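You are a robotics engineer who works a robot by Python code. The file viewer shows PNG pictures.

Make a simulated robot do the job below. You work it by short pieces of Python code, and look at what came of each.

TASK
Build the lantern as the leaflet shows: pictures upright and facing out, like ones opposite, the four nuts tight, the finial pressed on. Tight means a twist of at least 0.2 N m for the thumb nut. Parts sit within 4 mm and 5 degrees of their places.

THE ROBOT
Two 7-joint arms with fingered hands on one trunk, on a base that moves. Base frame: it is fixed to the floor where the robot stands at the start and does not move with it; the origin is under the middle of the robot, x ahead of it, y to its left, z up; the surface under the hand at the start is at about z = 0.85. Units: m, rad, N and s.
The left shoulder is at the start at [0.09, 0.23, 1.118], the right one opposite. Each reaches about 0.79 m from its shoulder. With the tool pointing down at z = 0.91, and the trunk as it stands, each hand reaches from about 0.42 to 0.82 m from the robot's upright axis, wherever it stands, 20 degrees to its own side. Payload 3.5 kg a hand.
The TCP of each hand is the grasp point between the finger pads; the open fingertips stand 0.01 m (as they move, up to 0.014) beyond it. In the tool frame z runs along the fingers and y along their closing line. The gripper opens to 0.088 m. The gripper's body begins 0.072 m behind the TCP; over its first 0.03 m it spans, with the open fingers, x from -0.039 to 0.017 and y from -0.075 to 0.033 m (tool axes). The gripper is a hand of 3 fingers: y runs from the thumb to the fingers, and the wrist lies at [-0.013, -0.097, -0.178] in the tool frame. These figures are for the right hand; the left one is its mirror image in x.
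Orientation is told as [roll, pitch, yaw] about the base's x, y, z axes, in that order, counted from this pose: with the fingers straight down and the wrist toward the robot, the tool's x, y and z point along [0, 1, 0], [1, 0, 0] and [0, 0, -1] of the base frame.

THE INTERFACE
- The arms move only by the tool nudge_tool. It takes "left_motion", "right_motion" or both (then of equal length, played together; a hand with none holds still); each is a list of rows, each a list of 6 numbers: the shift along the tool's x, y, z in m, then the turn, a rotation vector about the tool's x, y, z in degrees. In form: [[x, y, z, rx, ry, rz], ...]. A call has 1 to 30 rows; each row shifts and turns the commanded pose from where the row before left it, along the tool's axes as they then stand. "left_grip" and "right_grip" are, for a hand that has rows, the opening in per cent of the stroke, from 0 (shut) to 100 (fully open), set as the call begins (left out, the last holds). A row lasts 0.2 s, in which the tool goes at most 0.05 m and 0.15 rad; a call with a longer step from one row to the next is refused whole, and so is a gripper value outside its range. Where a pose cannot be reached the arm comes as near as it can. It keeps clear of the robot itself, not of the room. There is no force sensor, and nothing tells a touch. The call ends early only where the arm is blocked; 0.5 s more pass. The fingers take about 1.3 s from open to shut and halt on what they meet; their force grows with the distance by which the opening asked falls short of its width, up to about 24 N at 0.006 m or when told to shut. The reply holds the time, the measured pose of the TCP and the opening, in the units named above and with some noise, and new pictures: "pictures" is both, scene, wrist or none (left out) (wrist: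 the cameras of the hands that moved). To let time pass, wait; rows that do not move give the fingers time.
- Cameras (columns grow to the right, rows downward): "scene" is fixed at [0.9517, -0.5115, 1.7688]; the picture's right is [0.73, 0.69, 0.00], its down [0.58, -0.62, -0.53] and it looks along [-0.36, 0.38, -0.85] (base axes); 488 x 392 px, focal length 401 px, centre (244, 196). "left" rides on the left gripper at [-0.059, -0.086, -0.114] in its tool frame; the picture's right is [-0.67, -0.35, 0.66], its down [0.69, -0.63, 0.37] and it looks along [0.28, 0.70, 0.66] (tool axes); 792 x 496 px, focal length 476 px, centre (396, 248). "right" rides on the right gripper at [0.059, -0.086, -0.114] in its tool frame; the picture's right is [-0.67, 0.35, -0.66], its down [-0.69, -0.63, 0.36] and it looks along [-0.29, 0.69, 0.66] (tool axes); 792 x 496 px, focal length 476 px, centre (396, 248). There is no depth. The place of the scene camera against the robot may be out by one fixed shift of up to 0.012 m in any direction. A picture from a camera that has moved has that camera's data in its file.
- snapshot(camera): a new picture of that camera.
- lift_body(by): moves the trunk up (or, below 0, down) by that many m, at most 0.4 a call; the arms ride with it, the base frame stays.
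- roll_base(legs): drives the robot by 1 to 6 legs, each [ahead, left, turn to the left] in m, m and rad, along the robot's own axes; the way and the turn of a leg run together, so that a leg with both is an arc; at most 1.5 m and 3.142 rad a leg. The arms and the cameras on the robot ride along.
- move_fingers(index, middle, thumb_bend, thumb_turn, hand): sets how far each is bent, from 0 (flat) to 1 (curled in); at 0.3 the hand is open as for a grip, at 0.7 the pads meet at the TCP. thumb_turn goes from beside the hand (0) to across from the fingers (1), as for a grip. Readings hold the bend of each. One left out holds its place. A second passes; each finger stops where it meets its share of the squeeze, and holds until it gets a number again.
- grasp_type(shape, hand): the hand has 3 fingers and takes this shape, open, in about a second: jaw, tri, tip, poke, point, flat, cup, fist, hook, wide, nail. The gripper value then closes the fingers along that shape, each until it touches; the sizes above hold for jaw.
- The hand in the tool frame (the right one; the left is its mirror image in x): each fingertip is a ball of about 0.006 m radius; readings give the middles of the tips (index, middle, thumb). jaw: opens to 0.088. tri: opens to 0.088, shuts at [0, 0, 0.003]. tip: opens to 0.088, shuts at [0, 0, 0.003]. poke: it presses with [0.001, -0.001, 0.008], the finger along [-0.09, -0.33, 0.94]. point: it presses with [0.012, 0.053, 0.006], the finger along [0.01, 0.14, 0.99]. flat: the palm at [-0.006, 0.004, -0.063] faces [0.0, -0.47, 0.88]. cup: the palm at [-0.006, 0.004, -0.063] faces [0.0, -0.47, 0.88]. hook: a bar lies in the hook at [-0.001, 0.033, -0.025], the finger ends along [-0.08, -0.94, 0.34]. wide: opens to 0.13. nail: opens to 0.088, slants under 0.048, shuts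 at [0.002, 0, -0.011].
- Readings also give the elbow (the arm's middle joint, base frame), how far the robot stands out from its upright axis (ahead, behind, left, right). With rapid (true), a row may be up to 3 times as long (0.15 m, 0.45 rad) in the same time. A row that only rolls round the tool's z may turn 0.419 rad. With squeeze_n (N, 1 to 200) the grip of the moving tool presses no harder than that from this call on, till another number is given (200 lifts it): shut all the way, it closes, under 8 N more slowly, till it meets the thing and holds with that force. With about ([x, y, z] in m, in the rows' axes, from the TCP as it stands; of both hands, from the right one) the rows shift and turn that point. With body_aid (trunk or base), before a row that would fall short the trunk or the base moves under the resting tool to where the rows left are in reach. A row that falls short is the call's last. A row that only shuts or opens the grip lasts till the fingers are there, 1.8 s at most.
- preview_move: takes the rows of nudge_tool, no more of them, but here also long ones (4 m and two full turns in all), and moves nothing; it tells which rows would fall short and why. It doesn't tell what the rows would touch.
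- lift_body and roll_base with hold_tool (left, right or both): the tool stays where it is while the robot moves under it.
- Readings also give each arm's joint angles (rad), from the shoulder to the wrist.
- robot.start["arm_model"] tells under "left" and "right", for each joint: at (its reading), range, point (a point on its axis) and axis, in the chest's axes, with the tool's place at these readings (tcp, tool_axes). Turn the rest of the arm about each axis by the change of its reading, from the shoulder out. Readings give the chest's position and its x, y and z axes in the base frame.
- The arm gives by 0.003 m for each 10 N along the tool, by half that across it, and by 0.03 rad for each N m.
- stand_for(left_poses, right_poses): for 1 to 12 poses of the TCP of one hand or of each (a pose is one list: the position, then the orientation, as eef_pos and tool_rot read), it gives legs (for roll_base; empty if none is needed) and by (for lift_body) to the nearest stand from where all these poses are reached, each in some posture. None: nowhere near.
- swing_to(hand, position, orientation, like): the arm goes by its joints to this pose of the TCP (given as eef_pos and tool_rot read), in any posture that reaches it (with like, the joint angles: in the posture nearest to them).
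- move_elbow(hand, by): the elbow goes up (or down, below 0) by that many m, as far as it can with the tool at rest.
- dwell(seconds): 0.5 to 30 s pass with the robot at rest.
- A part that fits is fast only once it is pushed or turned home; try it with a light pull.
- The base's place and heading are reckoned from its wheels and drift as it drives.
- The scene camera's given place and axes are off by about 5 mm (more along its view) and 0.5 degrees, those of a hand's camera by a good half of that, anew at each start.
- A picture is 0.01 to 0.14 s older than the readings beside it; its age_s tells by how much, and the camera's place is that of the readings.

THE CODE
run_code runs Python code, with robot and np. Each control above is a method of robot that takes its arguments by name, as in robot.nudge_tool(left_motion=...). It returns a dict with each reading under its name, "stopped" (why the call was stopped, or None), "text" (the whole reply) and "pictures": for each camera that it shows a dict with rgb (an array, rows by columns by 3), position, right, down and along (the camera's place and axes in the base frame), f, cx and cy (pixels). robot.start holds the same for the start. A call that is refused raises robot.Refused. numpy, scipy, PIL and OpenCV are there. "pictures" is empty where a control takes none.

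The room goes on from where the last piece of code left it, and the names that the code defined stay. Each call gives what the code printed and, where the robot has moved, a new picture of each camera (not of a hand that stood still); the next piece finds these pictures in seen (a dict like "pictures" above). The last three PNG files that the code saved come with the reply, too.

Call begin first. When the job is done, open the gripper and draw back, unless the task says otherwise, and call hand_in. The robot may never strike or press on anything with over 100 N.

Request:
begin()

```text
The code runs in /workdir/runs/start0.
t: 0.0
left_eef_pos: [0.4721, 0.022, 1.2245]
left_tool_rot: [0.0, 0.003, 0.001]
left_grip_width: 0.0875
left_shape: jaw
left_bend: [0.3, 0.3, 0.3, 0.97]
left_fingertips: [[-0.0049, 0.0497, 0.0024], [0.0086, 0.05, 0.003], [0.0, -0.0501, 0.0009]]
left_joint angles: [2.456, 0.876, -1.339, 1.623, 2.353, -2.005, 1.96]
left_elbow: [0.3009, 0.3034, 1.3204]
right_eef_pos: [0.4, -0.395, 1.2199]
right_tool_rot: [0.001, -0.001, 0.002]
right_grip_width: 0.0877
right_shape: jaw
right_bend: [0.3, 0.3, 0.3, 0.97]
right_fingertips: [[0.0057, 0.0487, 0.0021], [-0.0095, 0.0503, 0.0032], [-0.0003, -0.0498, 0.0016]]
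right_joint angles: [0.84, 2.429, -0.227, 1.798, 2.709, -1.438, 0.651]
right_elbow: [0.0349, -0.4499, 1.3008]
trunk travel left (down, up): [-0.175, 0.28]
robot x, y, heading: [-0.0003, -0.0021, 0.001]
stands out: [0.537, 0.23, 0.359, 0.522]
chest position: [0.0351, -0.001, 1.0949]
chest axes: [[0.9782, 0.0002, -0.2075], [0.0, 1.0, 0.0011], [0.2075, -0.0011, 0.9782]]
at 0 s; pictures: scene, right, left
```

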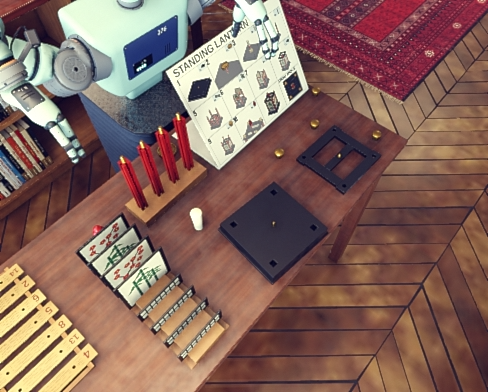

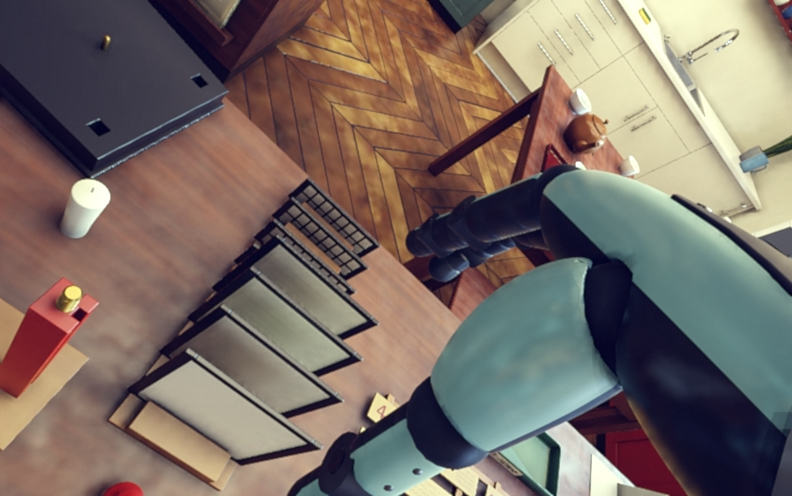

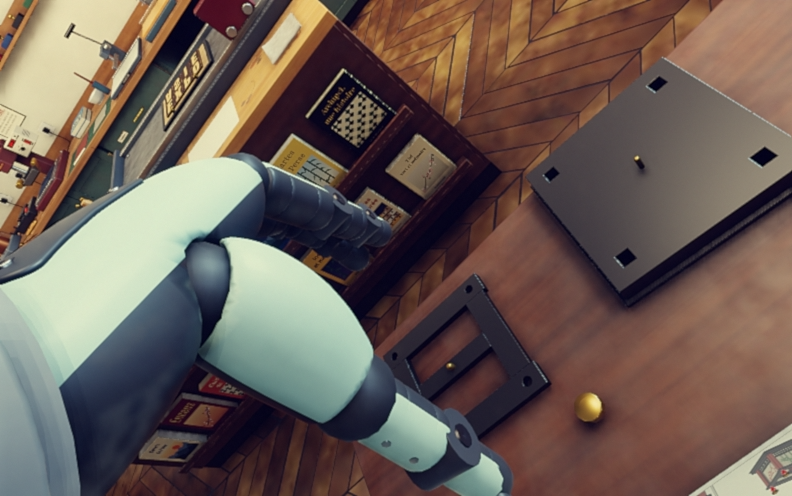

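```python
from PIL import Image
import cv2, os
print(os.getcwd(), robot.start.keys())
P=robot.start['pictures']
for k,v in P.items():
    print(k,{a:b for a,b in v.items() if a!='rgb'})
def crop(img,x0,y0,x1,y1,s,name):
    im=Image.fromarray(np.asarray(img,dtype=np.uint8)).crop((x0,y0,x1,y1))
    im=im.resize((int((x1-x0)*s),int((y1-y0)*s)),Image.LANCZOS); im.save(name)
crop(P['scene']['rgb'],150,0,330,180,6,'a.png')
crop(P['scene']['rgb'],0,0,488,392,3,'b.png')
print(robot.start['arm_model'])
```

```text
/workdir/runs/start0 dict_keys(['stopped', 'text', 't', 'left_eef_pos', 'left_tool_rot', 'left_grip_width', 'left_shape', 'left_bend', 'left_fingertips', 'left_joint angles', 'left_elbow', 'right_eef_pos', 'right_tool_rot', 'right_grip_width', 'right_shape', 'right_bend', 'right_fingertips', 'right_joint angles', 'right_elbow', 'trunk travel left (down, up)', 'robot x, y, heading', 'stands out', 'chest position', 'chest axes', 'pictures', 'arm_model'])
scene {'position': array([ 0.9517, -0.5115,  1.7688]), 'right': array([0.7285, 0.6851, 0.    ]), 'down': array([ 0.582 , -0.6189, -0.5275]), 'along': array([-0.3614,  0.3842, -0.8496]), 'f': 400.8, 'cx': 244.0, 'cy': 196.0, 'age_s': 0.094}
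right {'position': array([ 0.3144, -0.3359,  1.3345]), 'right': array([ 0.3476, -0.6721,  0.6539]), 'down': array([-0.6306, -0.6837, -0.3674]), 'along': array([ 0.6939, -0.2847, -0.6615]), 'f': 475.6, 'cx': 396.0, 'cy': 248.0, 'age_s': 0.031}
left {'position': array([ 0.3877, -0.0362,  1.3374]), 'right': array([-0.3479, -0.6712, -0.6546]), 'down': array([-0.6311,  0.684 , -0.3659]), 'along': array([ 0.6933,  0.2859, -0.6615]), 'f': 475.6, 'cx': 396.0, 'cy': 248.0, 'age_s': 0.042}
{'left': {'at': [2.45498, 0.8765, -1.33849, 1.62385, 2.35201, -2.00538, 1.95983], 'range': [[-1.15192, 2.96706], [-0.40143, 2.56563], [-2.56563, 2.56563], [0.03491, 2.51327], [-2.86234, 2.86234], [-2.86234, 2.86234], [-3.00197, 3.00197]], 'point': [[0.0369, 0.1742, 0.0005], [0.0494, 0.2312, 0.0343], [0.0972, 0.261, 0.1049], [0.2134, 0.3033, 0.2781], [0.2407, 0.2236, 0.3239], [0.2657, 0.0371, 0.3725], [0.3073, 0.037, 0.3364]], 'axis': [[0.0006, -0.9557, -0.2945], [-0.7751, -0.1865, 0.6037], [-0.5294, -0.3299, -0.7816], [0.8337, -0.0315, -0.5513], [-0.1289, 0.9597, -0.2499], [-0.903, 0.3274, -0.2783], [-0.7555, 0.0008, 0.6551]], 'slides': [False, False, False, False, False, False, False], 'tcp': [0.3977, 0.0242, 0.2189], 'tool_axes': [[-0.0005, 1.0, -0.0018], [0.9779, 0.0009, 0.2092], [0.2092, -0.0017, -0.9779]]}, 'right': {'at': [0.83933, 2.43002, -0.22724, 1.79839, 2.70893, -1.43867, 0.65031], 'range': [[-1.15192, 2.96706], [-0.40143, 2.56563], [-2.56563, 2.56563], [0.03491, 2.51327], [-2.86234, 2.86234], [-2.86234, 2.86234], [-3.00197, 3.00197]], 'point': [[0.0368, -0.1718, 0.0009], [0.0516, -0.2372, 0.0074], [0.0157, -0.3008, 0.0605], [-0.045, -0.4475, 0.2022], [0.0277, -0.4468, 0.2648], [0.1949, -0.404, 0.3542], [0.2365, -0.404, 0.3182]], 'axis': [[-0.001, -0.955, 0.2966], [-0.6661, -0.2206,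 -0.7125], [-0.3966, -0.7043, 0.5888], [-0.4654, 0.7071, 0.5324], [0.8604, 0.2201, 0.4597], [0.7207, -0.6898, 0.0695], [0.7558, -0.0014, -0.6548]], 'slides': [False, False, False, False, False, False, False], 'tcp': [0.327, -0.3916, 0.2006], 'tool_axes': [[0.0009, 1.0, -0.0011], [0.9778, -0.0006, 0.2096], [0.2096, -0.0013, -0.9778]]}}
at 0 s; pictures: a.png, b.png
```

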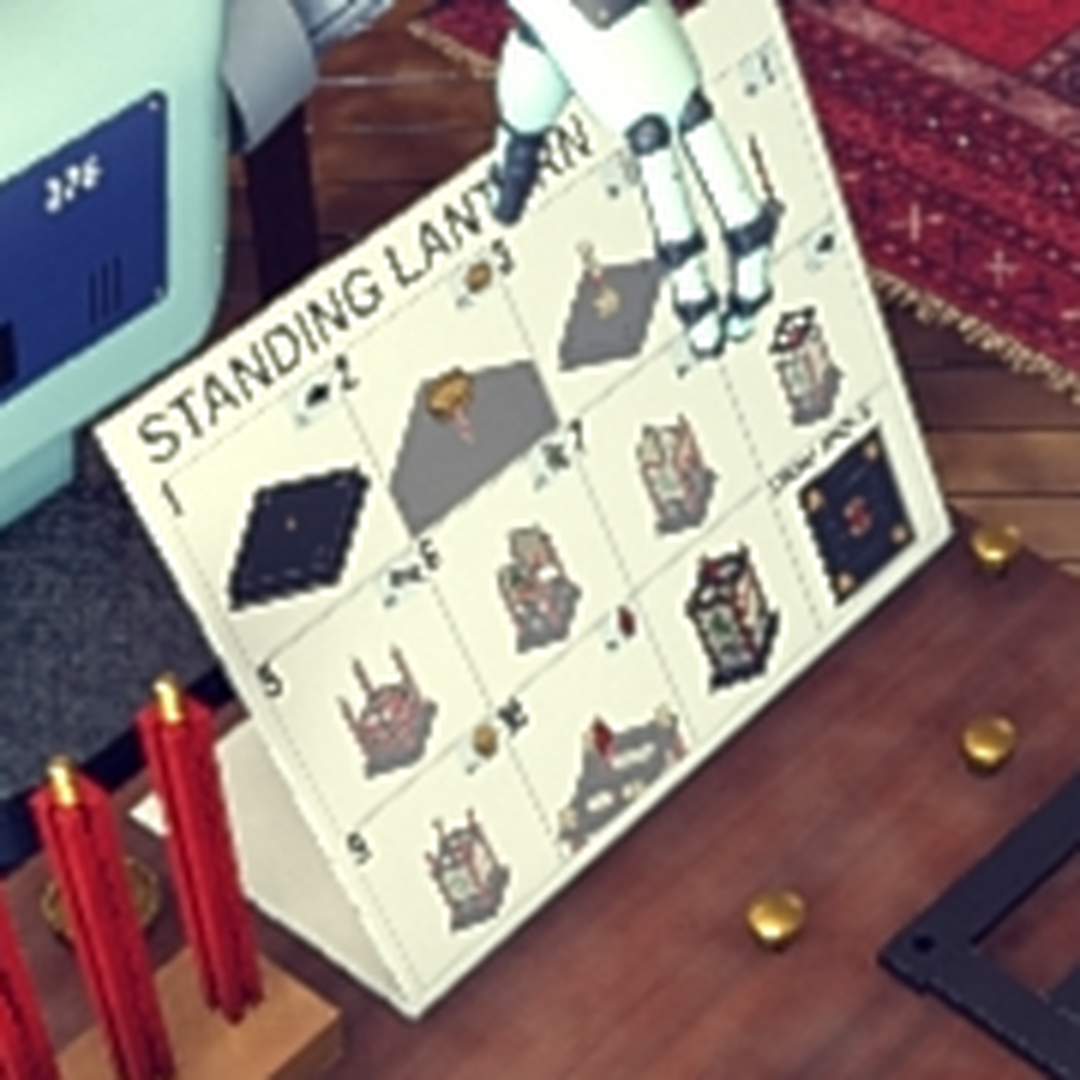

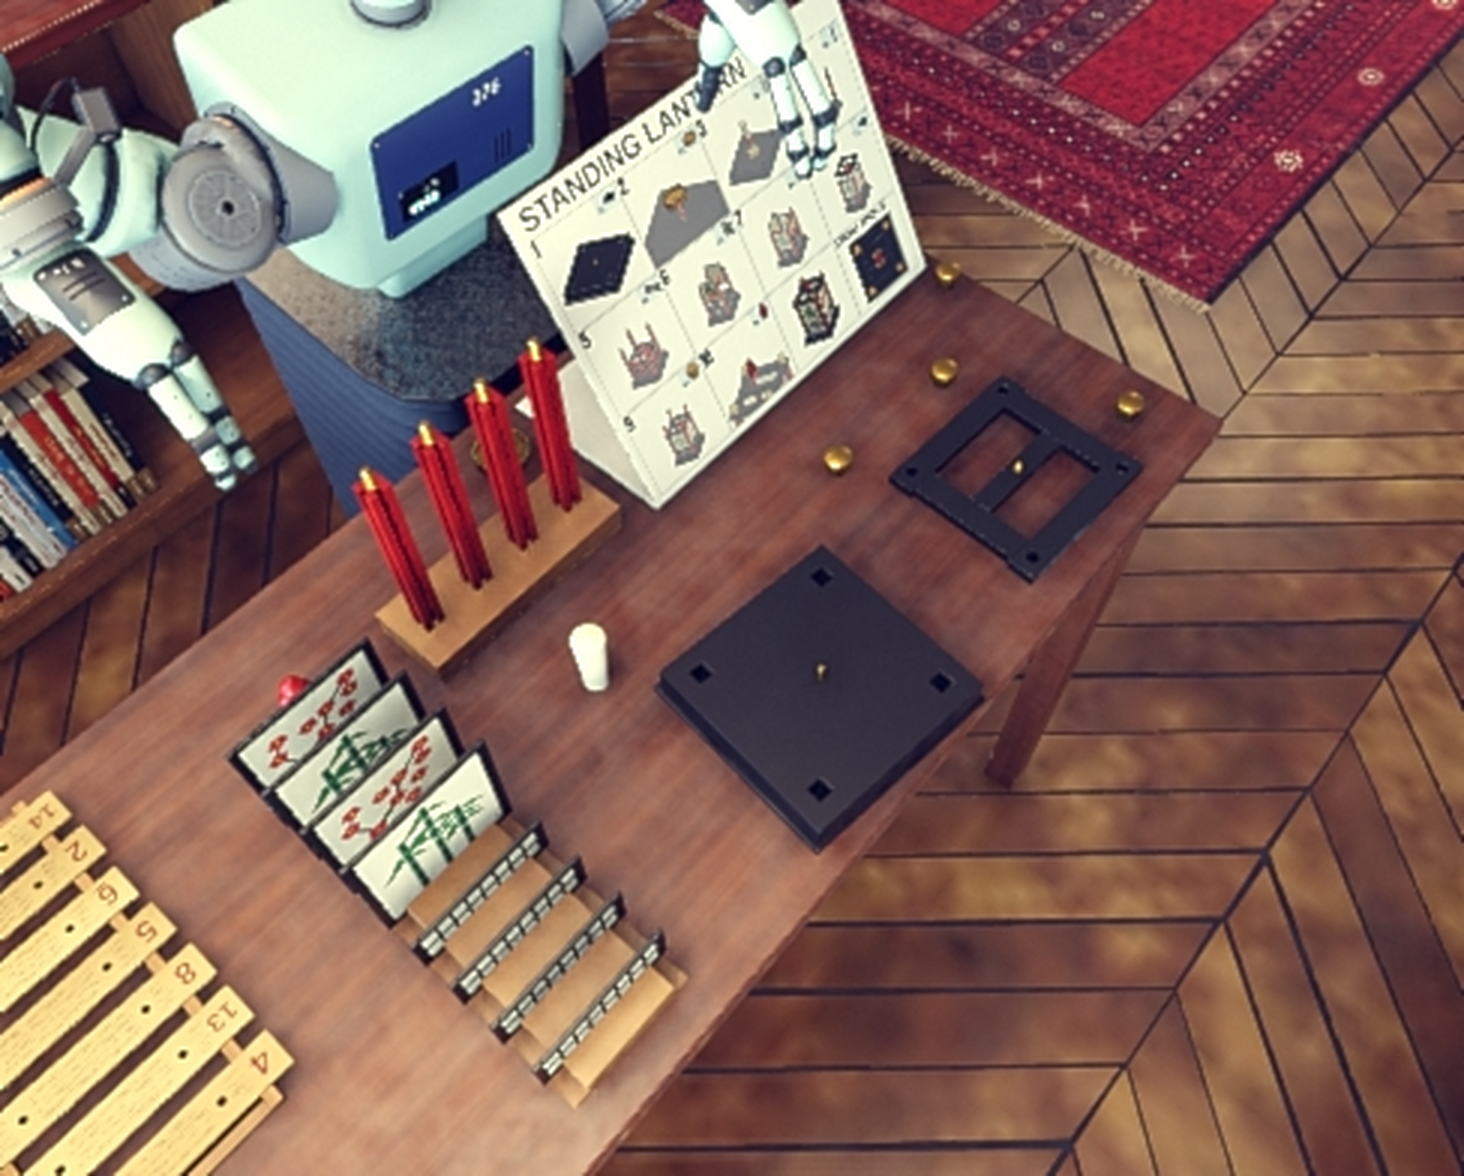

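```python
from scipy.spatial.transform import Rotation as Rot
import time, pickle
np.set_printoptions(precision=4,suppress=True,linewidth=150)
R0=np.array([[0,1,0],[1,0,0],[0,0,-1.]]).T
def rpy2R(r): return Rot.from_euler('xyz',r).as_matrix()@R0
def R2rpy(R): return Rot.from_matrix(R@R0.T).as_euler('xyz')
def Rx(d): return Rot.from_euler('x',d,degrees=True).as_matrix()
def Ry(d): return Rot.from_euler('y',d,degrees=True).as_matrix()
def Rz(d): return Rot.from_euler('z',d,degrees=True).as_matrix()
S={'last':robot.start}
def upd(r):
    S['last']=r; return r
def pose(h):
    r=S['last']; return np.array(r[h+'_eef_pos']),rpy2R(r[h+'_tool_rot'])
def ray(c,u,v):
    d=np.array(c['along'])+np.array(c['right'])*(u-c['cx'])/c['f']+np.array(c['down'])*(v-c['cy'])/c['f']
    return np.array(c['position']),d/np.linalg.norm(d)
def onz(c,u,v,z):
    o,d=ray(c,u,v); return o+d*(z-o[2])/d[2]
def proj(c,p):
    q=np.asarray(p)-np.array(c['position'])
    z=q@np.array(c['along'])
    return np.stack([c['cx']+c['f']*(q@np.array(c['right']))/z,c['cy']+c['f']*(q@np.array(c['down']))/z],-1)
def tri(obs):
    A=np.zeros((3,3));b=np.zeros(3)
    for c,u,v in obs:
        o,d=ray(c,u,v);M=np.eye(3)-np.outer(d,d);A+=M;b+=M@o
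    p=np.linalg.solve(A,b)
    return p,[np.round(proj(c,p)-[u,v],1) for c,u,v in obs]
sc=P['scene']
pts={'leaf_bl':(657,507),'leaf_br':(927,268),'nut1':(838,460),'nut2':(944,372),'nut3':(947,273),'nut4':(1130,405),'candle':(594,683),'baseA':(657,690),'baseB':(820,548),'baseC':(985,692),'baseD':(818,850),'lidc':(1018,470),'finial':(291,692),'dish':(497,452),'tcorner':(1222,420),'tedge':(600,1160),'tedge2':(0,790),'rack1':(440,672),'rack2':(620,520),'rk3':(576,1103),'rk4':(688,978)}
for k,(u,v) in pts.items(): print(k,onz(sc,u/3,v/3,0.85))
print(tri([(sc,821/3,665/3),(P['left'],638,158),(P['right'],105,38)]))
print(tri([(sc,838/3,458/3),(P['left'],589,406)]))
print(tri([(sc,588/3,636/3),(P['right'],90,194)]))
print(tri([(sc,366/3,472/3),(P['right'],72,293)]))
print(robot.start['text'])
```

```text
leaf_bl [ 0.4483 -0.079   0.85  ]
leaf_br [0.4359 0.3436 0.85  ]
nut1 [0.5358 0.0796 0.85  ]
nut2 [0.5409 0.2385 0.85  ]
nut3 [0.4563 0.3523 0.85  ]
nut4 [0.7023 0.3307 0.85  ]
candle [ 0.5404 -0.2469  0.85  ]
baseA [ 0.5845 -0.2146  0.85  ]
baseB [ 0.5901 -0.0091  0.85  ]
baseC [ 0.7898 -0.0242  0.85  ]
baseD [ 0.7779 -0.2273  0.85  ]
lidc [0.6693 0.1886 0.85  ]
finial [ 0.3582 -0.43    0.85  ]
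dish [ 0.2892 -0.1389  0.85  ]
tcorner [0.779  0.3765 0.85  ]
tedge [ 0.8144 -0.4993  0.85  ]
tedge2 [ 0.2592 -0.6455  0.85  ]
rack1 [ 0.4359 -0.3305  0.85  ]
rack2 [ 0.4337 -0.1132  0.85  ]
rk3 [ 0.7752 -0.4857  0.85  ]
rk4 [ 0.7723 -0.3689  0.85  ]
(array([ 0.6864, -0.1244,  0.8982]), [array([-0.4,  0.9]), array([2.4, 1.3]), array([-0.5, -4. ])])
(array([0.5415, 0.0717, 0.8657]), [array([ 0.1, -0. ]), array([0.4, 0. ])])
(array([ 0.5341, -0.242 ,  0.9139]), [array([-0.9,  0.8]), array([-2.3, -2.8])])
(array([ 0.4024, -0.3106,  1.0826]), [array([-0.6,  0.4]), array([-1.9, -2.3])])
t: 0.0
left_eef_pos: [0.4721, 0.022, 1.2245]
left_tool_rot: [0.0, 0.003, 0.001]
left_grip_width: 0.0875
left_shape: jaw
left_bend: [0.3, 0.3, 0.3, 0.97]
left_fingertips: [[-0.0049, 0.0497, 0.0024], [0.0086, 0.05, 0.003], [0.0, -0.0501, 0.0009]]
left_joint angles: [2.456, 0.876, -1.339, 1.623, 2.353, -2.005, 1.96]
left_elbow: [0.3009, 0.3034, 1.3204]
right_eef_pos: [0.4, -0.395, 1.2199]
right_tool_rot: [0.001, -0.001, 0.002]
right_grip_width: 0.0877
right_shape: jaw
right_bend: [0.3, 0.3, 0.3, 0.97]
right_fingertips: [[0.0057, 0.0487, 0.0021], [-0.0095, 0.0503, 0.0032], [-0.0003, -0.0498, 0.0016]]
right_joint angles: [0.84, 2.429, -0.227, 1.798, 2.709, -1.438, 0.651]
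right_elbow: [0.0349, -0.4499, 1.3008]
trunk travel left (down, up): [-0.175, 0.28]
robot x, y, heading: [-0.0003, -0.0021, 0.001]
stands out: [0.537, 0.23, 0.359, 0.522]
chest position: [0.0351, -0.001, 1.0949]
chest axes: [[0.9782, 0.0002, -0.2075], [0.0, 1.0, 0.0011], [0.2075, -0.0011, 0.9782]]
at 0 s; pictures: none, as the robot has not moved
```

```python
from scipy.optimize import least_squares
AM=robot.start['arm_model']
def chest(r=None):
    r=r or S['last']; return np.array(r['chest position']),np.array(r['chest axes']).T
def fk(h,q,ch=None,full=False):
    m=AM[h]; cp,cR=ch or chest()
    R=np.eye(3);t=np.zeros(3);pts=[]
    for i in range(7):
        a=np.array(m['axis'][i]);a=a/np.linalg.norm(a);p=np.array(m['point'][i])
        pts.append(cp+cR@(R@p+t))
        Ri=Rot.from_rotvec(a*(q[i]-m['at'][i])).as_matrix()
        t=R@(p-Ri@p)+t; R=R@Ri
    p=cp+cR@(R@np.array(m['tcp'])+t); Rt=cR@R@np.array(m['tool_axes']).T
    return (p,Rt,pts) if full else (p,Rt)
for h in ['left','right']:
    p,R,pts=fk(h,robot.start[h+'_joint angles'],full=True); print(p,R2rpy(R),np.array(pts))
CAM={'left':(np.array([-0.059,-0.086,-0.114]),np.array([[-0.67,-0.35,0.66],[0.69,-0.63,0.37],[0.28,0.70,0.66]]).T)}
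for h in ['left','right']:
    p,R=pose(h);c=P[h]
    CAM[h]=(R.T@(c['position']-p),R.T@np.array([c['right'],c['down'],c['along']]).T)
    print(CAM[h])
def ik(h,p,R,q0,ch=None,w=0.003):
    rg=np.array(AM[h]['range'])
    def f(q):
        pp,RR=fk(h,q,ch)
        return np.r_[pp-p,0.3*Rot.from_matrix(RR@R.T).as_rotvec(),w*(q-q0)]
    s=least_squares(f,np.clip(q0,rg[:,0]+.06,rg[:,1]-.06),bounds=(rg[:,0]+.05,rg[:,1]-.05),max_nfev=60)
    return s.x,np.linalg.norm(s.fun[:6])
def lookpose(h,cpos,target,roll):
    a=np.array(target,float)-cpos;a/=np.linalg.norm(a)
    r=np.cross(a,[0,0,1.]);r/=np.linalg.norm(r);d=np.cross(a,r)
    Rc=np.array([r,d,a]).T@Rz(roll)
    U,_,Vt=np.linalg.svd(CAM[h][1]);Rt=Rc@(U@Vt).T
    return cpos-Rt@CAM[h][0],Rt
for h in ['left','right']:
  for roll in range(-180,180,30):
    p,R=lookpose(h,np.array([0.70,0.10 if h=='left' else -0.05,1.15]),[0.40,0.13,0.99],roll)
    q,e=ik(h,p,R,np.array(S['last'][h+'_joint angles']))
    print(h,roll,p,np.degrees(R2rpy(R)).round(),round(e,4),q.round(2), (p+R@[0,-0.097,-0.178]).round(2))
```

```text
[0.4694 0.0228 1.2268] [-0.0012 -0.0013  0.001 ] [[0.0713 0.1732 1.0879]
 [0.0905 0.2302 1.1185]
 [0.1519 0.2598 1.1777]
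 [0.3014 0.3018 1.3232]
 [0.3376 0.2221 1.3623]
 [0.3722 0.0356 1.4044]
 [0.4054 0.0355 1.3605]]
[ 0.3968 -0.3925  1.2231] [ 0.0017 -0.0034 -0.0006] [[ 0.0713 -0.1728  1.088 ]
 [ 0.0871 -0.2382  1.0912]
 [ 0.063  -0.3019  1.1504]
 [ 0.0331 -0.4489  1.3013]
 [ 0.1172 -0.4483  1.3476]
 [ 0.2992 -0.4055  1.4006]
 [ 0.3325 -0.4053  1.3568]]
(array([-0.0581, -0.0848, -0.1126]), array([[-0.6709,  0.6846,  0.2852],
       [-0.3466, -0.6293,  0.6956],
       [ 0.6556,  0.3678,  0.6594]]))
(array([ 0.0594, -0.0854, -0.1146]), array([[-0.6721, -0.6828, -0.2867],
       [ 0.3469, -0.6323,  0.6927],
       [-0.6542,  0.3661,  0.6619]]))
left -180 [0.5548 0.109  1.1044] [ 92.  62. 127.] 0.1864 [ 1.85  0.3  -0.59  0.08  2.81 -2.81  2.63] [0.73 0.18 1.19]
left -150 [0.5567 0.1236 1.1035] [160.  74. 177.] 0.2186 [ 1.79  0.29 -0.45  0.08  2.81 -2.81  2.23] [0.75 0.17 1.15]
left -120 [0.5617 0.1353 1.0963] [-136.   60. -137.] 0.258 [ 1.75  0.25 -0.4   0.08  2.81 -2.81  1.78] [0.76 0.15 1.12]
left -90 [0.5685 0.1411 1.0846] [-110.   39. -131.] 0.2954 [ 1.75  0.21 -0.58  0.08  2.81 -2.81  1.15] [0.77 0.12 1.1 ]
left -60 [0.5753 0.1395 1.0717] [ -92.   18. -137.] 0.3074 [ 1.78  0.16 -1.14  0.08  2.81 -2.81  0.15] [0.77 0.07 1.1 ]
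left -30 [0.5801 0.1308 1.0609] [ -72.   -0. -148.] 0.2817 [ 1.81  0.11 -1.53  0.08  2.81 -2.81 -0.7 ] [0.75 0.04 1.11]
left 0 [0.5818 0.1173 1.0552] [ -49.  -13. -165.] 0.2429 [ 1.86  0.09 -1.58  0.08  2.81 -2.81 -1.26] [0.73 0.02 1.15]
left 30 [0.5799 0.1028 1.056 ] [-22. -18. 173.] 0.3635 [ 2.    0.23 -2.52  0.08  2.81 -2.49  2.95] [0.71 0.02 1.18]
left 60 [0.5749 0.091  1.0633] [  5. -13. 152.] 0.295 [ 1.98  0.26 -2.07  0.08  2.81 -2.49  2.95] [0.7  0.04 1.22]
left 90 [0.5681 0.0852 1.0749] [ 27.   1. 135.] 0.2409 [ 2.32  0.82 -2.21  1.37  2.81 -1.69  2.95] [0.69 0.08 1.23]
left 120 [0.5613 0.0869 1.0879] [ 46.  20. 125.] 0.1979 [ 1.99  0.87 -1.65  1.25  2.81 -1.95  2.95] [0.7  0.12 1.24]
left 150 [0.5565 0.0956 1.0986] [ 65.  41. 120.] 0.1822 [ 1.68  0.72 -1.02  1.03  2.81 -2.31  2.95] [0.71 0.15 1.22]
right -180 [0.5741 0.0319 1.1127] [ -97.   60. -168.] 0.2153 [-1.1   2.52  1.62  1.84  2.81 -0.98  2.85] [ 0.68 -0.13  1.19]
right -150 [0.5834 0.0421 1.1068] [ -69.   39. -159.] 0.2296 [-1.1   2.52  1.5   1.84  2.81 -0.94  2.95] [ 0.68 -0.1   1.22]
right -120 [0.5922 0.0467 1.0954] [ -49.   18. -162.] 0.2999 [-1.1   2.52  1.34  1.85  2.81 -0.85  2.95] [ 0.69 -0.06  1.24]
right -90 [0.5981 0.0444 1.0818] [ -29.   -2. -172.] 0.3952 [-1.1   2.52  1.18  1.88  2.81 -0.72  2.95] [ 0.71 -0.03  1.23]
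right -60 [0.5995 0.0359 1.0695] [ -6. -16. 172.] 0.1245 [ 1.98  0.08 -0.48  0.1   2.81 -2.81 -0.98] [ 0.74 -0.    1.21]
right -30 [0.5961 0.0234 1.0618] [ 22. -22. 150.] 0.1614 [ 1.93  0.06 -0.41  0.1   2.81 -2.81 -0.45] [0.76 0.01 1.18]
right 0 [0.5888 0.0103 1.0608] [ 51. -17. 128.] 0.18 [ 1.86  0.07 -0.23  0.1   2.81 -2.81  0.17] [ 0.77 -0.    1.14]
right 30 [0.5795 0.0001 1.0668] [ 75.  -3. 111.] 0.1703 [ 1.79  0.09 -0.02  0.11  2.81 -2.81  0.82] [ 0.78 -0.03  1.11]
right 60 [ 0.5707 -0.0044  1.0781] [ 94.  16. 100.] 0.1354 [ 1.74  0.11  0.12  0.11  2.81 -2.81  1.4 ] [ 0.76 -0.07  1.09]
right 90 [ 0.5648 -0.0022  1.0917] [114.  37.  97.] 0.0894 [ 1.74  0.15  0.16  0.1   2.81 -2.81  1.91] [ 0.74 -0.1   1.09]
right 120 [0.5634 0.0064 1.104 ] [140.  58. 104.] 0.0466 [ 1.78  0.2   0.1   0.08  2.81 -2.81  2.39] [ 0.71 -0.13  1.11]
right 150 [0.5668 0.0188 1.1117] [-160.   71.  146.] 0.2428 [-1.1   2.52  1.61  1.87  2.81 -0.89  2.38] [ 0.69 -0.14  1.15]
at 0 s; pictures: none, as the robot has not moved
```

```python
o,d=ray(sc,497/3,212/3); TL=o+d*(-0.082-o[1])/d[1]; print(TL)
BL=np.array([0.448,-0.079,0.85]);BR=np.array([0.436,0.344,0.85]);TR=TL+BR-BL
LC=(TL+BR)/2; n=np.cross(BR-BL,TL-BL);n/=np.linalg.norm(n);print(LC,n,np.linalg.norm(TL-BL))
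def camof(h,p,R):
    Rc=R@CAM[h][1]
    return dict(position=p+R@CAM[h][0],right=Rc[:,0],down=Rc[:,1],along=Rc[:,2],f=475.6,cx=396.,cy=248.)
rng=np.random.default_rng(0)
t0=time.time()
for h in ['right','left']:
    rg=np.array(AM[h]['range']);res=[]
    def f(q):
        p,R,pts=fk(h,q,full=True);c=camof(h,p,R)
        v=c['position']-LC;dist=np.linalg.norm(v);v/=dist
        want=CAM[h][1]@np.array([-0.35 if h=='right' else 0.35,-0.1,1]);want=R@want/np.linalg.norm(want)
        return np.r_[3*(want+v),(v-n),3*(dist-0.36),20*max(0,1.12-p[2]),20*max(0,1.2-pts[5][2]),20*max(0,1.2-pts[3][2])]
    for k in range(12):
        q0=rng.uniform(rg[:,0]+.2,rg[:,1]-.2) if k else np.array(S['last'][h+'_joint angles'])
        s=least_squares(f,q0,bounds=(rg[:,0]+.1,rg[:,1]-.1),max_nfev=40)
        res.append((s.cost,k,s.x))
    res.sort(key=lambda a:a[0])
    for c_,k,q in res[:6]:
        p,R=fk(h,q);c=camof(h,p,R);v=c['position']-LC
        print(h,k,round(c_,3),q.round(2),p.round(3),np.degrees(R2rpy(R)).round(),c['position'].round(2),np.degrees(np.arccos(v@n/np.linalg.norm(v))).round())
    S['lv'+h]=res
print(time.time()-t0)
```

```text
[ 0.2881 -0.082   1.1063]
[0.362  0.131  0.9781] [0.848  0.0241 0.5295] 0.30209027463457866
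right 1 0.044 [ 2.26  0.32 -1.96  0.7  -1.21  2.76 -2.3 ] [0.446 0.078 1.12 ] [ -69.   48. -117.] [0.59 0.08 1.17] 14.0
right 2 0.044 [ 2.26  0.32 -1.96  0.7  -1.21  2.76 -2.3 ] [0.446 0.078 1.12 ] [ -69.   48. -117.] [0.59 0.08 1.17] 14.0
right 11 0.044 [ 2.26  0.32 -1.96  0.69 -1.2   2.76 -2.31] [0.446 0.078 1.12 ] [ -69.   48. -117.] [0.59 0.08 1.17] 14.0
right 5 0.044 [ 2.26  0.32 -1.96  0.7  -1.2   2.76 -2.31] [0.446 0.078 1.12 ] [ -69.   48. -117.] [0.59 0.08 1.17] 14.0
right 7 0.044 [ 2.25  0.32 -1.91  0.7  -1.24  2.76 -2.27] [0.445 0.079 1.12 ] [ -69.   47. -117.] [0.59 0.08 1.17] 14.0
right 8 0.044 [ 2.24  0.32 -1.88  0.69 -1.98 -2.76 -2.9 ] [0.444 0.083 1.12 ] [ -68.   44. -119.] [0.59 0.08 1.17] 14.0
left 1 0.036 [ 2.43  0.76 -2.19  1.16 -1.3   2.76 -1.32] [0.455 0.105 1.12 ] [ 37.   3. 150.] [0.58 0.16 1.18] 11.0
left 8 0.044 [ 2.43  0.83 -2.47  1.12 -1.44  2.76  2.9 ] [0.454 0.196 1.119] [58. 66. 86.] [0.58 0.16 1.2 ] 14.0
left 11 0.081 [ 2.57  0.    2.47  1.35 -1.34 -2.76  1.31] [0.429 0.188 1.119] [47. 59. 78.] [0.55 0.15 1.21] 20.0
left 9 0.082 [ 2.57  0.    2.47  1.35 -0.61  2.76  2.05] [0.429 0.188 1.119] [47. 59. 78.] [0.55 0.15 1.21] 20.0
left 4 0.082 [ 2.57  0.    2.47  1.35 -0.61  2.76  2.05] [0.429 0.188 1.119] [47. 59. 78.] [0.55 0.15 1.21] 20.0
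left 5 0.082 [ 2.57  0.    2.47  1.35 -0.61  2.76  2.05] [0.429 0.188 1.119] [47. 59. 78.] [0.55 0.15 1.21] 20.0
2.458611488342285
at 0 s; pictures: none, as the robot has not moved
```

```python
os.makedirs('pics',exist_ok=True)
PIC={}
def keep(name,c):
    PIC[name]=c; return c
def mkrows(p0,Ra,wps,step=0.04,ang=0.13,nmin=1):
    rows=[];p=p0.copy();R=Ra.copy()
    for (p1,R1) in wps:
        p1=np.asarray(p1,float)
        rv=Rot.from_matrix(R.T@R1).as_rotvec()
        n=int(max(nmin,np.ceil(np.linalg.norm(p1-p)/step-1e-9),np.ceil(np.linalg.norm(rv)/ang-1e-9)))
        dp=(p1-p)/n;dR=Rot.from_rotvec(rv/n).as_matrix()
        for i in range(n):
            rows.append(list(R.T@dp)+list(np.degrees(rv/n)));R=R@dR;p=p+dp
    return [[float(x) for x in r] for r in rows]
def st(h,r=None):
    r=r or S['last']
    print(h,'t',r['t'],'p',np.array(r[h+'_eef_pos']),'rpy',np.degrees(r[h+'_tool_rot']).round(1),'w',r[h+'_grip_width'],'q',np.array(r[h+'_joint angles']).round(2),'stop',r['stopped'])
def send(h,rows,grip=None,**kw):
    for i in range(0,len(rows),30):
        a={h+'_motion':rows[i:i+30]}
        if grip is not None and i==0:a[h+'_grip']=grip
        r=upd(robot.nudge_tool(**a,**kw))
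        if r['stopped']: print('STOPPED',r['stopped']);break
    return r
def move(h,p=None,R=None,grip=None,step=0.04,ang=0.13,show=True,**kw):
    p0,Ra=pose(h)
    p=p0 if p is None else np.asarray(p,float);R=Ra if R is None else R
    r=send(h,mkrows(p0,Ra,[(p,R)],step,ang),grip,**kw)
    p1,R1=pose(h)
    if show:
        st(h);print('   err mm',((p1-p)*1000).round(1),'deg',np.degrees(Rot.from_matrix(R1@R.T).as_rotvec()).round(1))
    return r
def rel(h,d,grip=None,step=0.04,show=True,**kw):
    p0,Ra=pose(h)
    r=send(h,mkrows(p0,Ra,[(p0+np.array(d),Ra)],step),grip,**kw)
    if show: st(h);print('   moved mm',((pose(h)[0]-p0)*1000).round(1))
    return r
def prev(h,wps):
    p0,Ra=pose(h)
    rows=mkrows(p0,Ra,wps,step=4,ang=3.2)
    r=robot.preview_move(**{h+'_motion':rows});print(r['text']);return r
def snap(cam,name=None):
    r=robot.snapshot(camera=cam);c=r['pictures'][cam]
    if name:PIC[name]=c
    return c
def swing(h,p,R,like=None):
    kw={} if like is None else {'like':[float(x) for x in like]}
    r=upd(robot.swing_to(hand=h,position=[float(x) for x in p],orientation=[float(x) for x in R2rpy(R)],**kw));st(h);return r
r=upd(robot.lift_body(by=0.12));print(r['text'])
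qL=S['lvleft'][0][2];p,R=fk('left',qL);print(p,np.degrees(R2rpy(R)))
```

```text
t: 2.0
left_eef_pos: [0.4728, 0.0213, 1.3425]
left_tool_rot: [-0.002, 0.002, -0.001]
left_grip_width: 0.0875
left_shape: jaw
left_bend: [0.3, 0.3, 0.3, 0.97]
left_fingertips: [[-0.0049, 0.0497, 0.0024], [0.0086, 0.05, 0.003], [0.0, -0.0501, 0.0009]]
left_joint angles: [2.361, 0.819, -1.506, 1.508, 2.286, -1.777, 1.747]
left_elbow: [0.2545, 0.2905, 1.4613]
right_eef_pos: [0.4017, -0.3952, 1.3387]
right_tool_rot: [0.001, -0.001, 0.002]
right_grip_width: 0.0878
right_shape: jaw
right_bend: [0.3, 0.3, 0.3, 0.97]
right_fingertips: [[0.0057, 0.0487, 0.0021], [-0.0095, 0.0503, 0.0032], [-0.0003, -0.0498, 0.0016]]
right_joint angles: [0.353, 2.318, 0.099, 1.695, 2.608, -1.417, 0.686]
right_elbow: [0.0321, -0.4573, 1.4283]
trunk travel left (down, up): [-0.295, 0.16]
robot x, y, heading: [-0.0003, -0.0021, 0.001]
stands out: [0.537, 0.23, 0.354, 0.534]
chest position: [-0.006, -0.0023, 1.2199]
chest axes: [[0.9975, 0.0001, -0.0709], [0.0, 1.0, 0.0013], [0.0709, -0.0013, 0.9975]]
[0.4069 0.1038 1.3023] [ 32.5172   9.3177 149.1235]
at 2 s; pictures: scene, right, left
```

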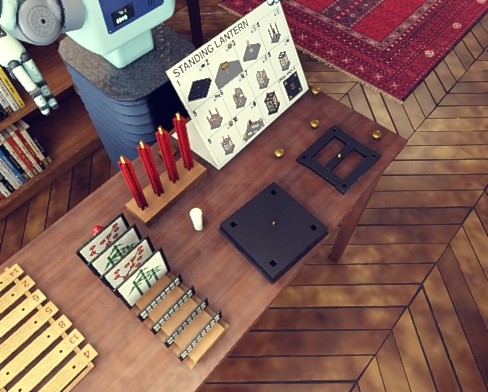

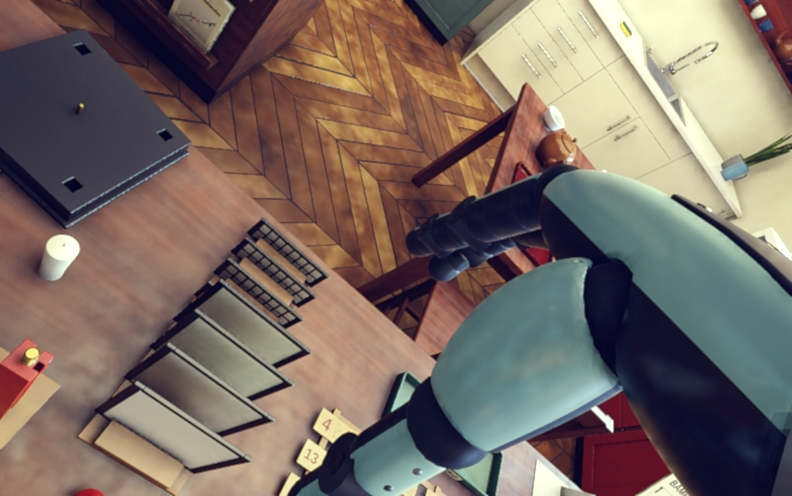

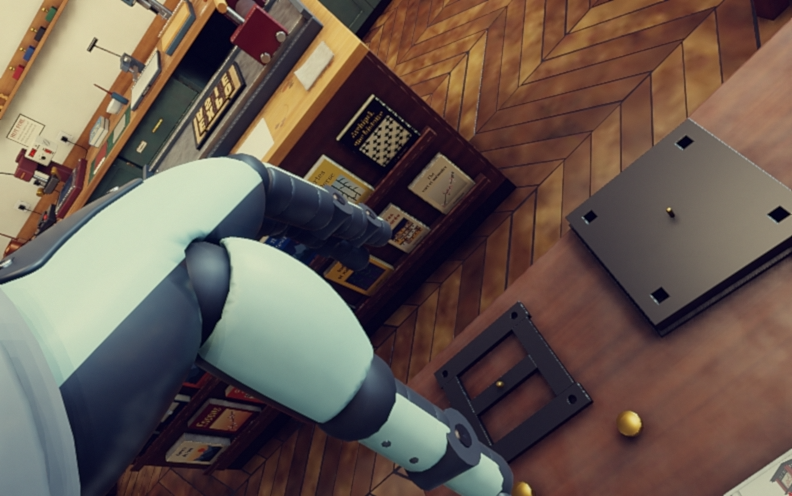

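```python
for k in ['scene','left','right']: PIC['hi_'+k]=seen[k]; PIC['st_'+k]=P[k]
try:
    r=swing('left',p+[0.01,0,0],R,like=qL)
except robot.Refused as e: print(e)
```

```text
it found no way there; nothing moved
at 2 s; pictures: scene
```

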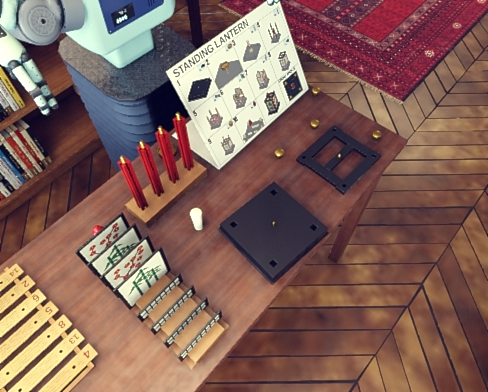

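```python
ch0=chest(robot.start)
for h in ['right','left']:
    rg=np.array(AM[h]['range']).copy();res=[]
    rg[5,1]=-0.3; rg[4,0]=0.0
    def f(q):
        p,R,pts=fk(h,q,ch0,full=True);c=camof(h,p,R)
        v=c['position']-LC;dist=np.linalg.norm(v);v/=dist
        want=CAM[h][1]@np.array([-0.35 if h=='right' else 0.35,-0.1,1]);want=R@want/np.linalg.norm(want)
        return np.r_[2*(want+v),(v-n),3*(dist-0.36),20*max(0,1.05-p[2]),20*max(0,1.15-pts[5][2]),20*max(0,1.2-pts[3][2]),20*max(0,0.08-(p-LC)@n)]
    for k in range(14):
        q0=rng.uniform(rg[:,0]+.2,rg[:,1]-.2) if k else np.array(S['last'][h+'_joint angles'])
        s=least_squares(f,q0,bounds=(rg[:,0]+.1,rg[:,1]-.1),max_nfev=40)
        res.append((s.cost,k,s.x))
    res.sort(key=lambda a:a[0]);last=-1
    for c_,k,q in res:
        if abs(c_-last)<2e-3: continue
        last=c_
        p,R=fk(h,q,ch0);c=camof(h,p,R);v=c['position']-LC
        print(h,k,round(c_,3),q.round(2),p.round(3),np.degrees(R2rpy(R)).round(),c['position'].round(2),np.degrees(np.arccos(v@n/np.linalg.norm(v))).round(),proj(c,LC).round())
    S['lv2'+h]=res
```

```text
right 3 0.133 [ 2.16 -0.09 -0.3   0.13  2.76 -2.76 -0.97] [0.469 0.158 1.1  ] [-22.  -1. 173.] [0.54 0.05 1.18] 24.0 [229. 147.]
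right 6 0.178 [ 2.1   0.08 -0.62  0.13  2.76 -2.76  1.08] [0.503 0.056 1.101] [37. 33. 69.] [0.52 0.05 1.25] 32.0 [184. 230.]
right 13 0.278 [ 1.96  0.76 -1.16  1.68  2.76 -1.73  2.9 ] [0.388 0.068 1.089] [ -6.  64. -60.] [0.48 0.05 1.21] 36.0 [280. 266.]
right 5 0.487 [-1.05  2.47  1.76  1.98  2.76 -1.23  2.48] [ 0.367 -0.028  1.126] [ 43.  69. -25.] [ 0.43 -0.09  1.25] 57.0 [254. 261.]
right 7 0.519 [-1.05  2.47  1.89  2.06  2.76 -1.17 -2.9 ] [ 0.353 -0.01   1.153] [ -53.   71. -151.] [ 0.42 -0.12  1.24] 60.0 [275. 223.]
right 9 2.156 [-1.05  2.47 -0.7   0.13  0.1  -2.76 -0.01] [ 0.473 -0.509  1.233] [ 10. -39.  51.] [ 0.35 -0.6   1.28] 80.0 [-137.  101.]
left 5 0.345 [ 1.93  0.96 -1.27  1.58  2.76 -2.02 -0.03] [0.475 0.124 1.049] [  -8.   25. -107.] [0.44 0.16 1.19] 38.0 [628. 128.]
left 6 0.398 [-1.05  2.47  1.58  1.71  2.76 -1.91  1.43] [0.412 0.201 1.049] [-10.  42.  -8.] [0.42 0.16 1.2 ] 42.0 [629. 266.]
left 12 0.463 [ 2.04  0.39 -0.9   0.14  2.76 -2.76  0.07] [0.596 0.141 1.088] [-15.  22. -91.] [0.57 0.17 1.23] 20.0 [852.  75.]
left 13 1.389 [-1.05  2.47 -1.05  0.13  0.1  -2.76  0.16] [0.457 0.541 1.193] [-21. -18. -33.] [0.35 0.59 1.29] 73.0 [935. 155.]
at 2 s; pictures: none, as the robot has not moved
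```

```python
r=upd(robot.lift_body(by=-0.12));st('left');print(r['chest position'])
Rv=rpy2R(np.radians([-8,25,-107]))
prev('left',[([0.49,0.12,1.2],Rv),([0.49,0.124,1.10],Rv)])
```

```text
left t 4.1 p [0.4707 0.0222 1.2244] rpy [ 0.   0.1 -0.1] w 0.0875 q [ 2.59  0.89 -1.54  1.62  2.37 -1.82  1.85] stop None
[0.0338, -0.002, 1.0958]
left hand would fall short: row 1, 2 (row 1: joint 5 at its end (1 is at the shoulder); short by 0.026 m and 0.506 rad; another posture of the arm reaches the last pose; with body_aid the robot looks for a place from which the rows are in reach)
left fingertips at the last pose, as now bent (base frame): [[0.473, 0.084, 1.079], [0.486, 0.08, 1.076], [0.504, 0.168, 1.121]]
at 4 s; pictures: scene, right, left
```

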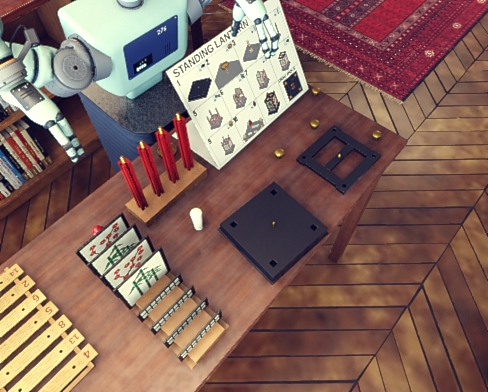

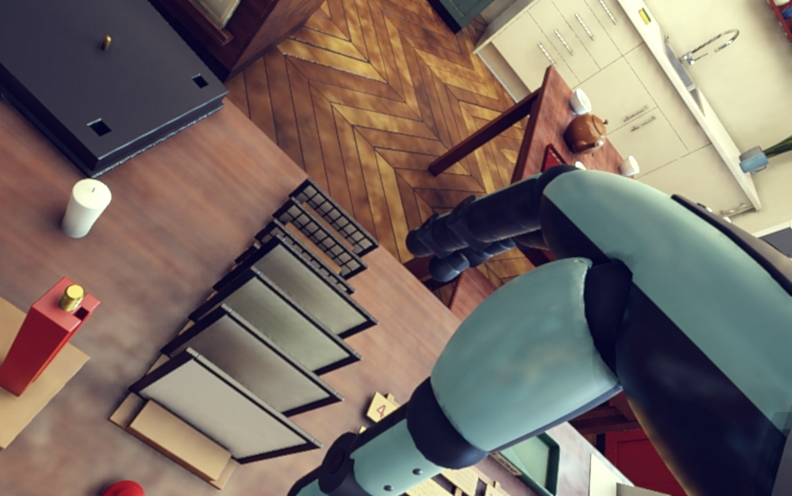

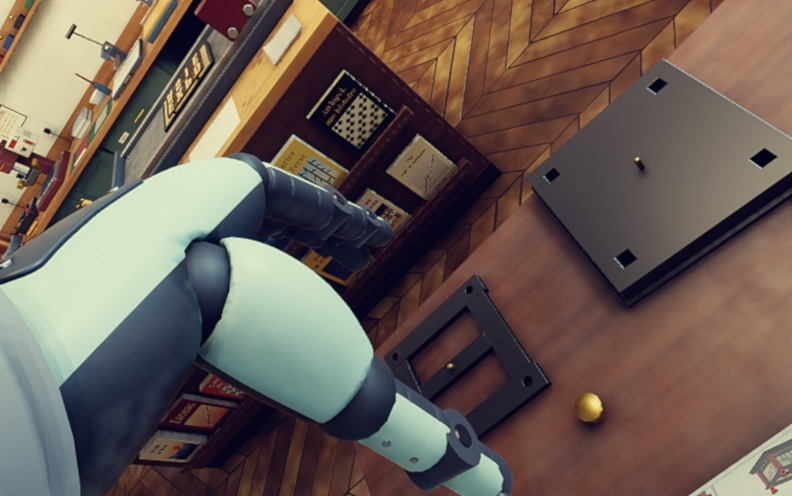

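```python
for z in [1.12,1.08]:
  for rpy in [(-8,25,-107),(-15,20,-90),(-10,25,-70),(-10,40,-30),(-20,35,-50)]:
    Rv=rpy2R(np.radians(rpy));pv=np.array([0.49,0.124,z]);c=camof('left',pv,Rv)
    print(z,rpy,c['position'].round(2),proj(c,np.array([TL,TR,BL,BR,LC])).round().tolist())
    p0,Ra=pose('left');r=robot.preview_move(left_motion=mkrows(p0,Ra,[(pv,R0),(pv,Rv)],4,3.2));print('   ',r['text'].split('\n')[0])
```

```text
1.12 (-8, 25, -107) [0.46 0.16 1.26] [[333.0, -282.0], [2624.0, 41.0], [370.0, 170.0], [849.0, 469.0], [633.0, 155.0]]
    left hand would fall short: row 2 (row 2: joint 5 at its end (1 is at the shoulder); short by 0.002 m and 0.157 rad; another posture of the arm reaches the last pose; with body_aid the robot looks for a place from which the rows are in reach)
1.12 (-15, 20, -90) [0.46 0.16 1.27] [[555.0, -262.0], [3108.0, 983.0], [423.0, 172.0], [779.0, 638.0], [683.0, 250.0]]
    left hand would fall short: row 2 (row 2: joint 5 at its end (1 is at the shoulder); short by 0.001 m and 0.14 rad; another posture of the arm reaches the last pose; with body_aid the robot looks for a place from which the rows are in reach)
1.12 (-10, 25, -70) [0.45 0.14 1.27] [[823.0, -417.0], [2911.0, 1882.0], [488.0, 109.0], [682.0, 628.0], [728.0, 285.0]]
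    every row is in reach
1.12 (-10, 40, -30) [0.48 0.08 1.27] [[1545.0, -122.0], [781.0, 1214.0], [602.0, 60.0], [422.0, 516.0], [652.0, 385.0]]
    every row is in reach
1.12 (-20, 35, -50) [0.48 0.11 1.27] [[1124.0, -189.0], [1152.0, 1390.0], [519.0, 99.0], [463.0, 594.0], [652.0, 370.0]]
    left hand would fall short: row 2 (row 2: joint 5 at its end (1 is at the shoulder); short by 0.001 m and 0.07 rad; the last pose is in reach with the trunk moved by 0.05 m; with body_aid the robot looks for a place from which the rows are in reach)
1.08 (-8, 25, -107) [0.46 0.16 1.22] [[284.0, -402.0], [5570.0, -370.0], [352.0, 157.0], [886.0, 488.0], [642.0, 128.0]]
    every row is in reach
1.08 (-15, 20, -90) [0.46 0.16 1.23] [[554.0, -388.0], [9458.0, 2444.0], [411.0, 153.0], [809.0, 671.0], [702.0, 227.0]]
    every row is in reach
1.08 (-10, 25, -70) [0.45 0.14 1.23] [[900.0, -642.0], [10439.0, 6850.0], [480.0, 88.0], [696.0, 666.0], [757.0, 276.0]]
    every row is in reach
1.08 (-10, 40, -30) [0.48 0.08 1.23] [[2128.0, -316.0], [884.0, 1556.0], [615.0, 40.0], [415.0, 545.0], [681.0, 411.0]]
    every row is in reach
1.08 (-20, 35, -50) [0.48 0.11 1.23] [[1352.0, -356.0], [1521.0, 1964.0], [526.0, 78.0], [464.0, 627.0], [686.0, 382.0]]
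    every row is in reach
at 4 s; pictures: scene
```

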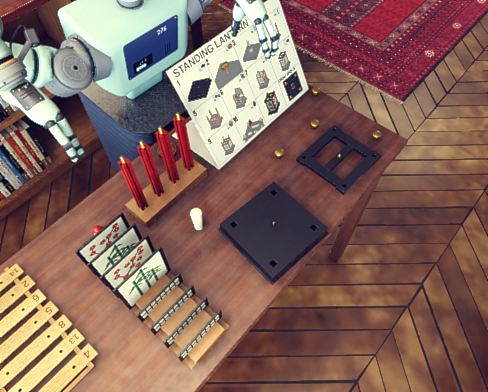

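```python
Rv=rpy2R(np.radians([-8,25,-107]))
move('left',[0.52,0.124,1.10],R0)
move('left',[0.50,0.124,1.08],Rv)
c=snap('left','lf1')
def rect(c,name,s=3600):
    ex=(BR-BL);ey=(BL-TL);W=int(np.linalg.norm(ex)*s);H=int(np.linalg.norm(ey)*s)
    a,b=np.meshgrid(np.linspace(-.04,1.04,W),np.linspace(-.05,1.05,H))
    pts=TL+a[...,None]*ex+b[...,None]*ey
    uv=proj(c,pts).astype(np.float32)
    im=cv2.remap(np.asarray(c['rgb'],dtype=np.uint8),uv[...,0],uv[...,1],cv2.INTER_CUBIC)
    if name: Image.fromarray(im).save(name)
    return im
im=rect(c,'a.png')
```

```text
left t 6.1 p [0.5208 0.1227 1.1026] rpy [0.  0.2 0.1] w 0.0875 q [ 2.27  1.18 -1.56  1.94  1.99 -1.58  1.75] stop None
   err mm [ 0.8 -1.3  2.6] deg [-0.   0.2  0.1]
left t 9.7 p [0.5013 0.1248 1.0789] rpy [  -7.7   25.  -107. ] w 0.0875 q [ 1.99  0.92 -1.28  1.41  2.85 -2.13 -0.05] stop None
   err mm [ 1.3  0.8 -1.1] deg [-0.1 -0.3 -0.1]
at 10 s; pictures: scene, left, a.png
```

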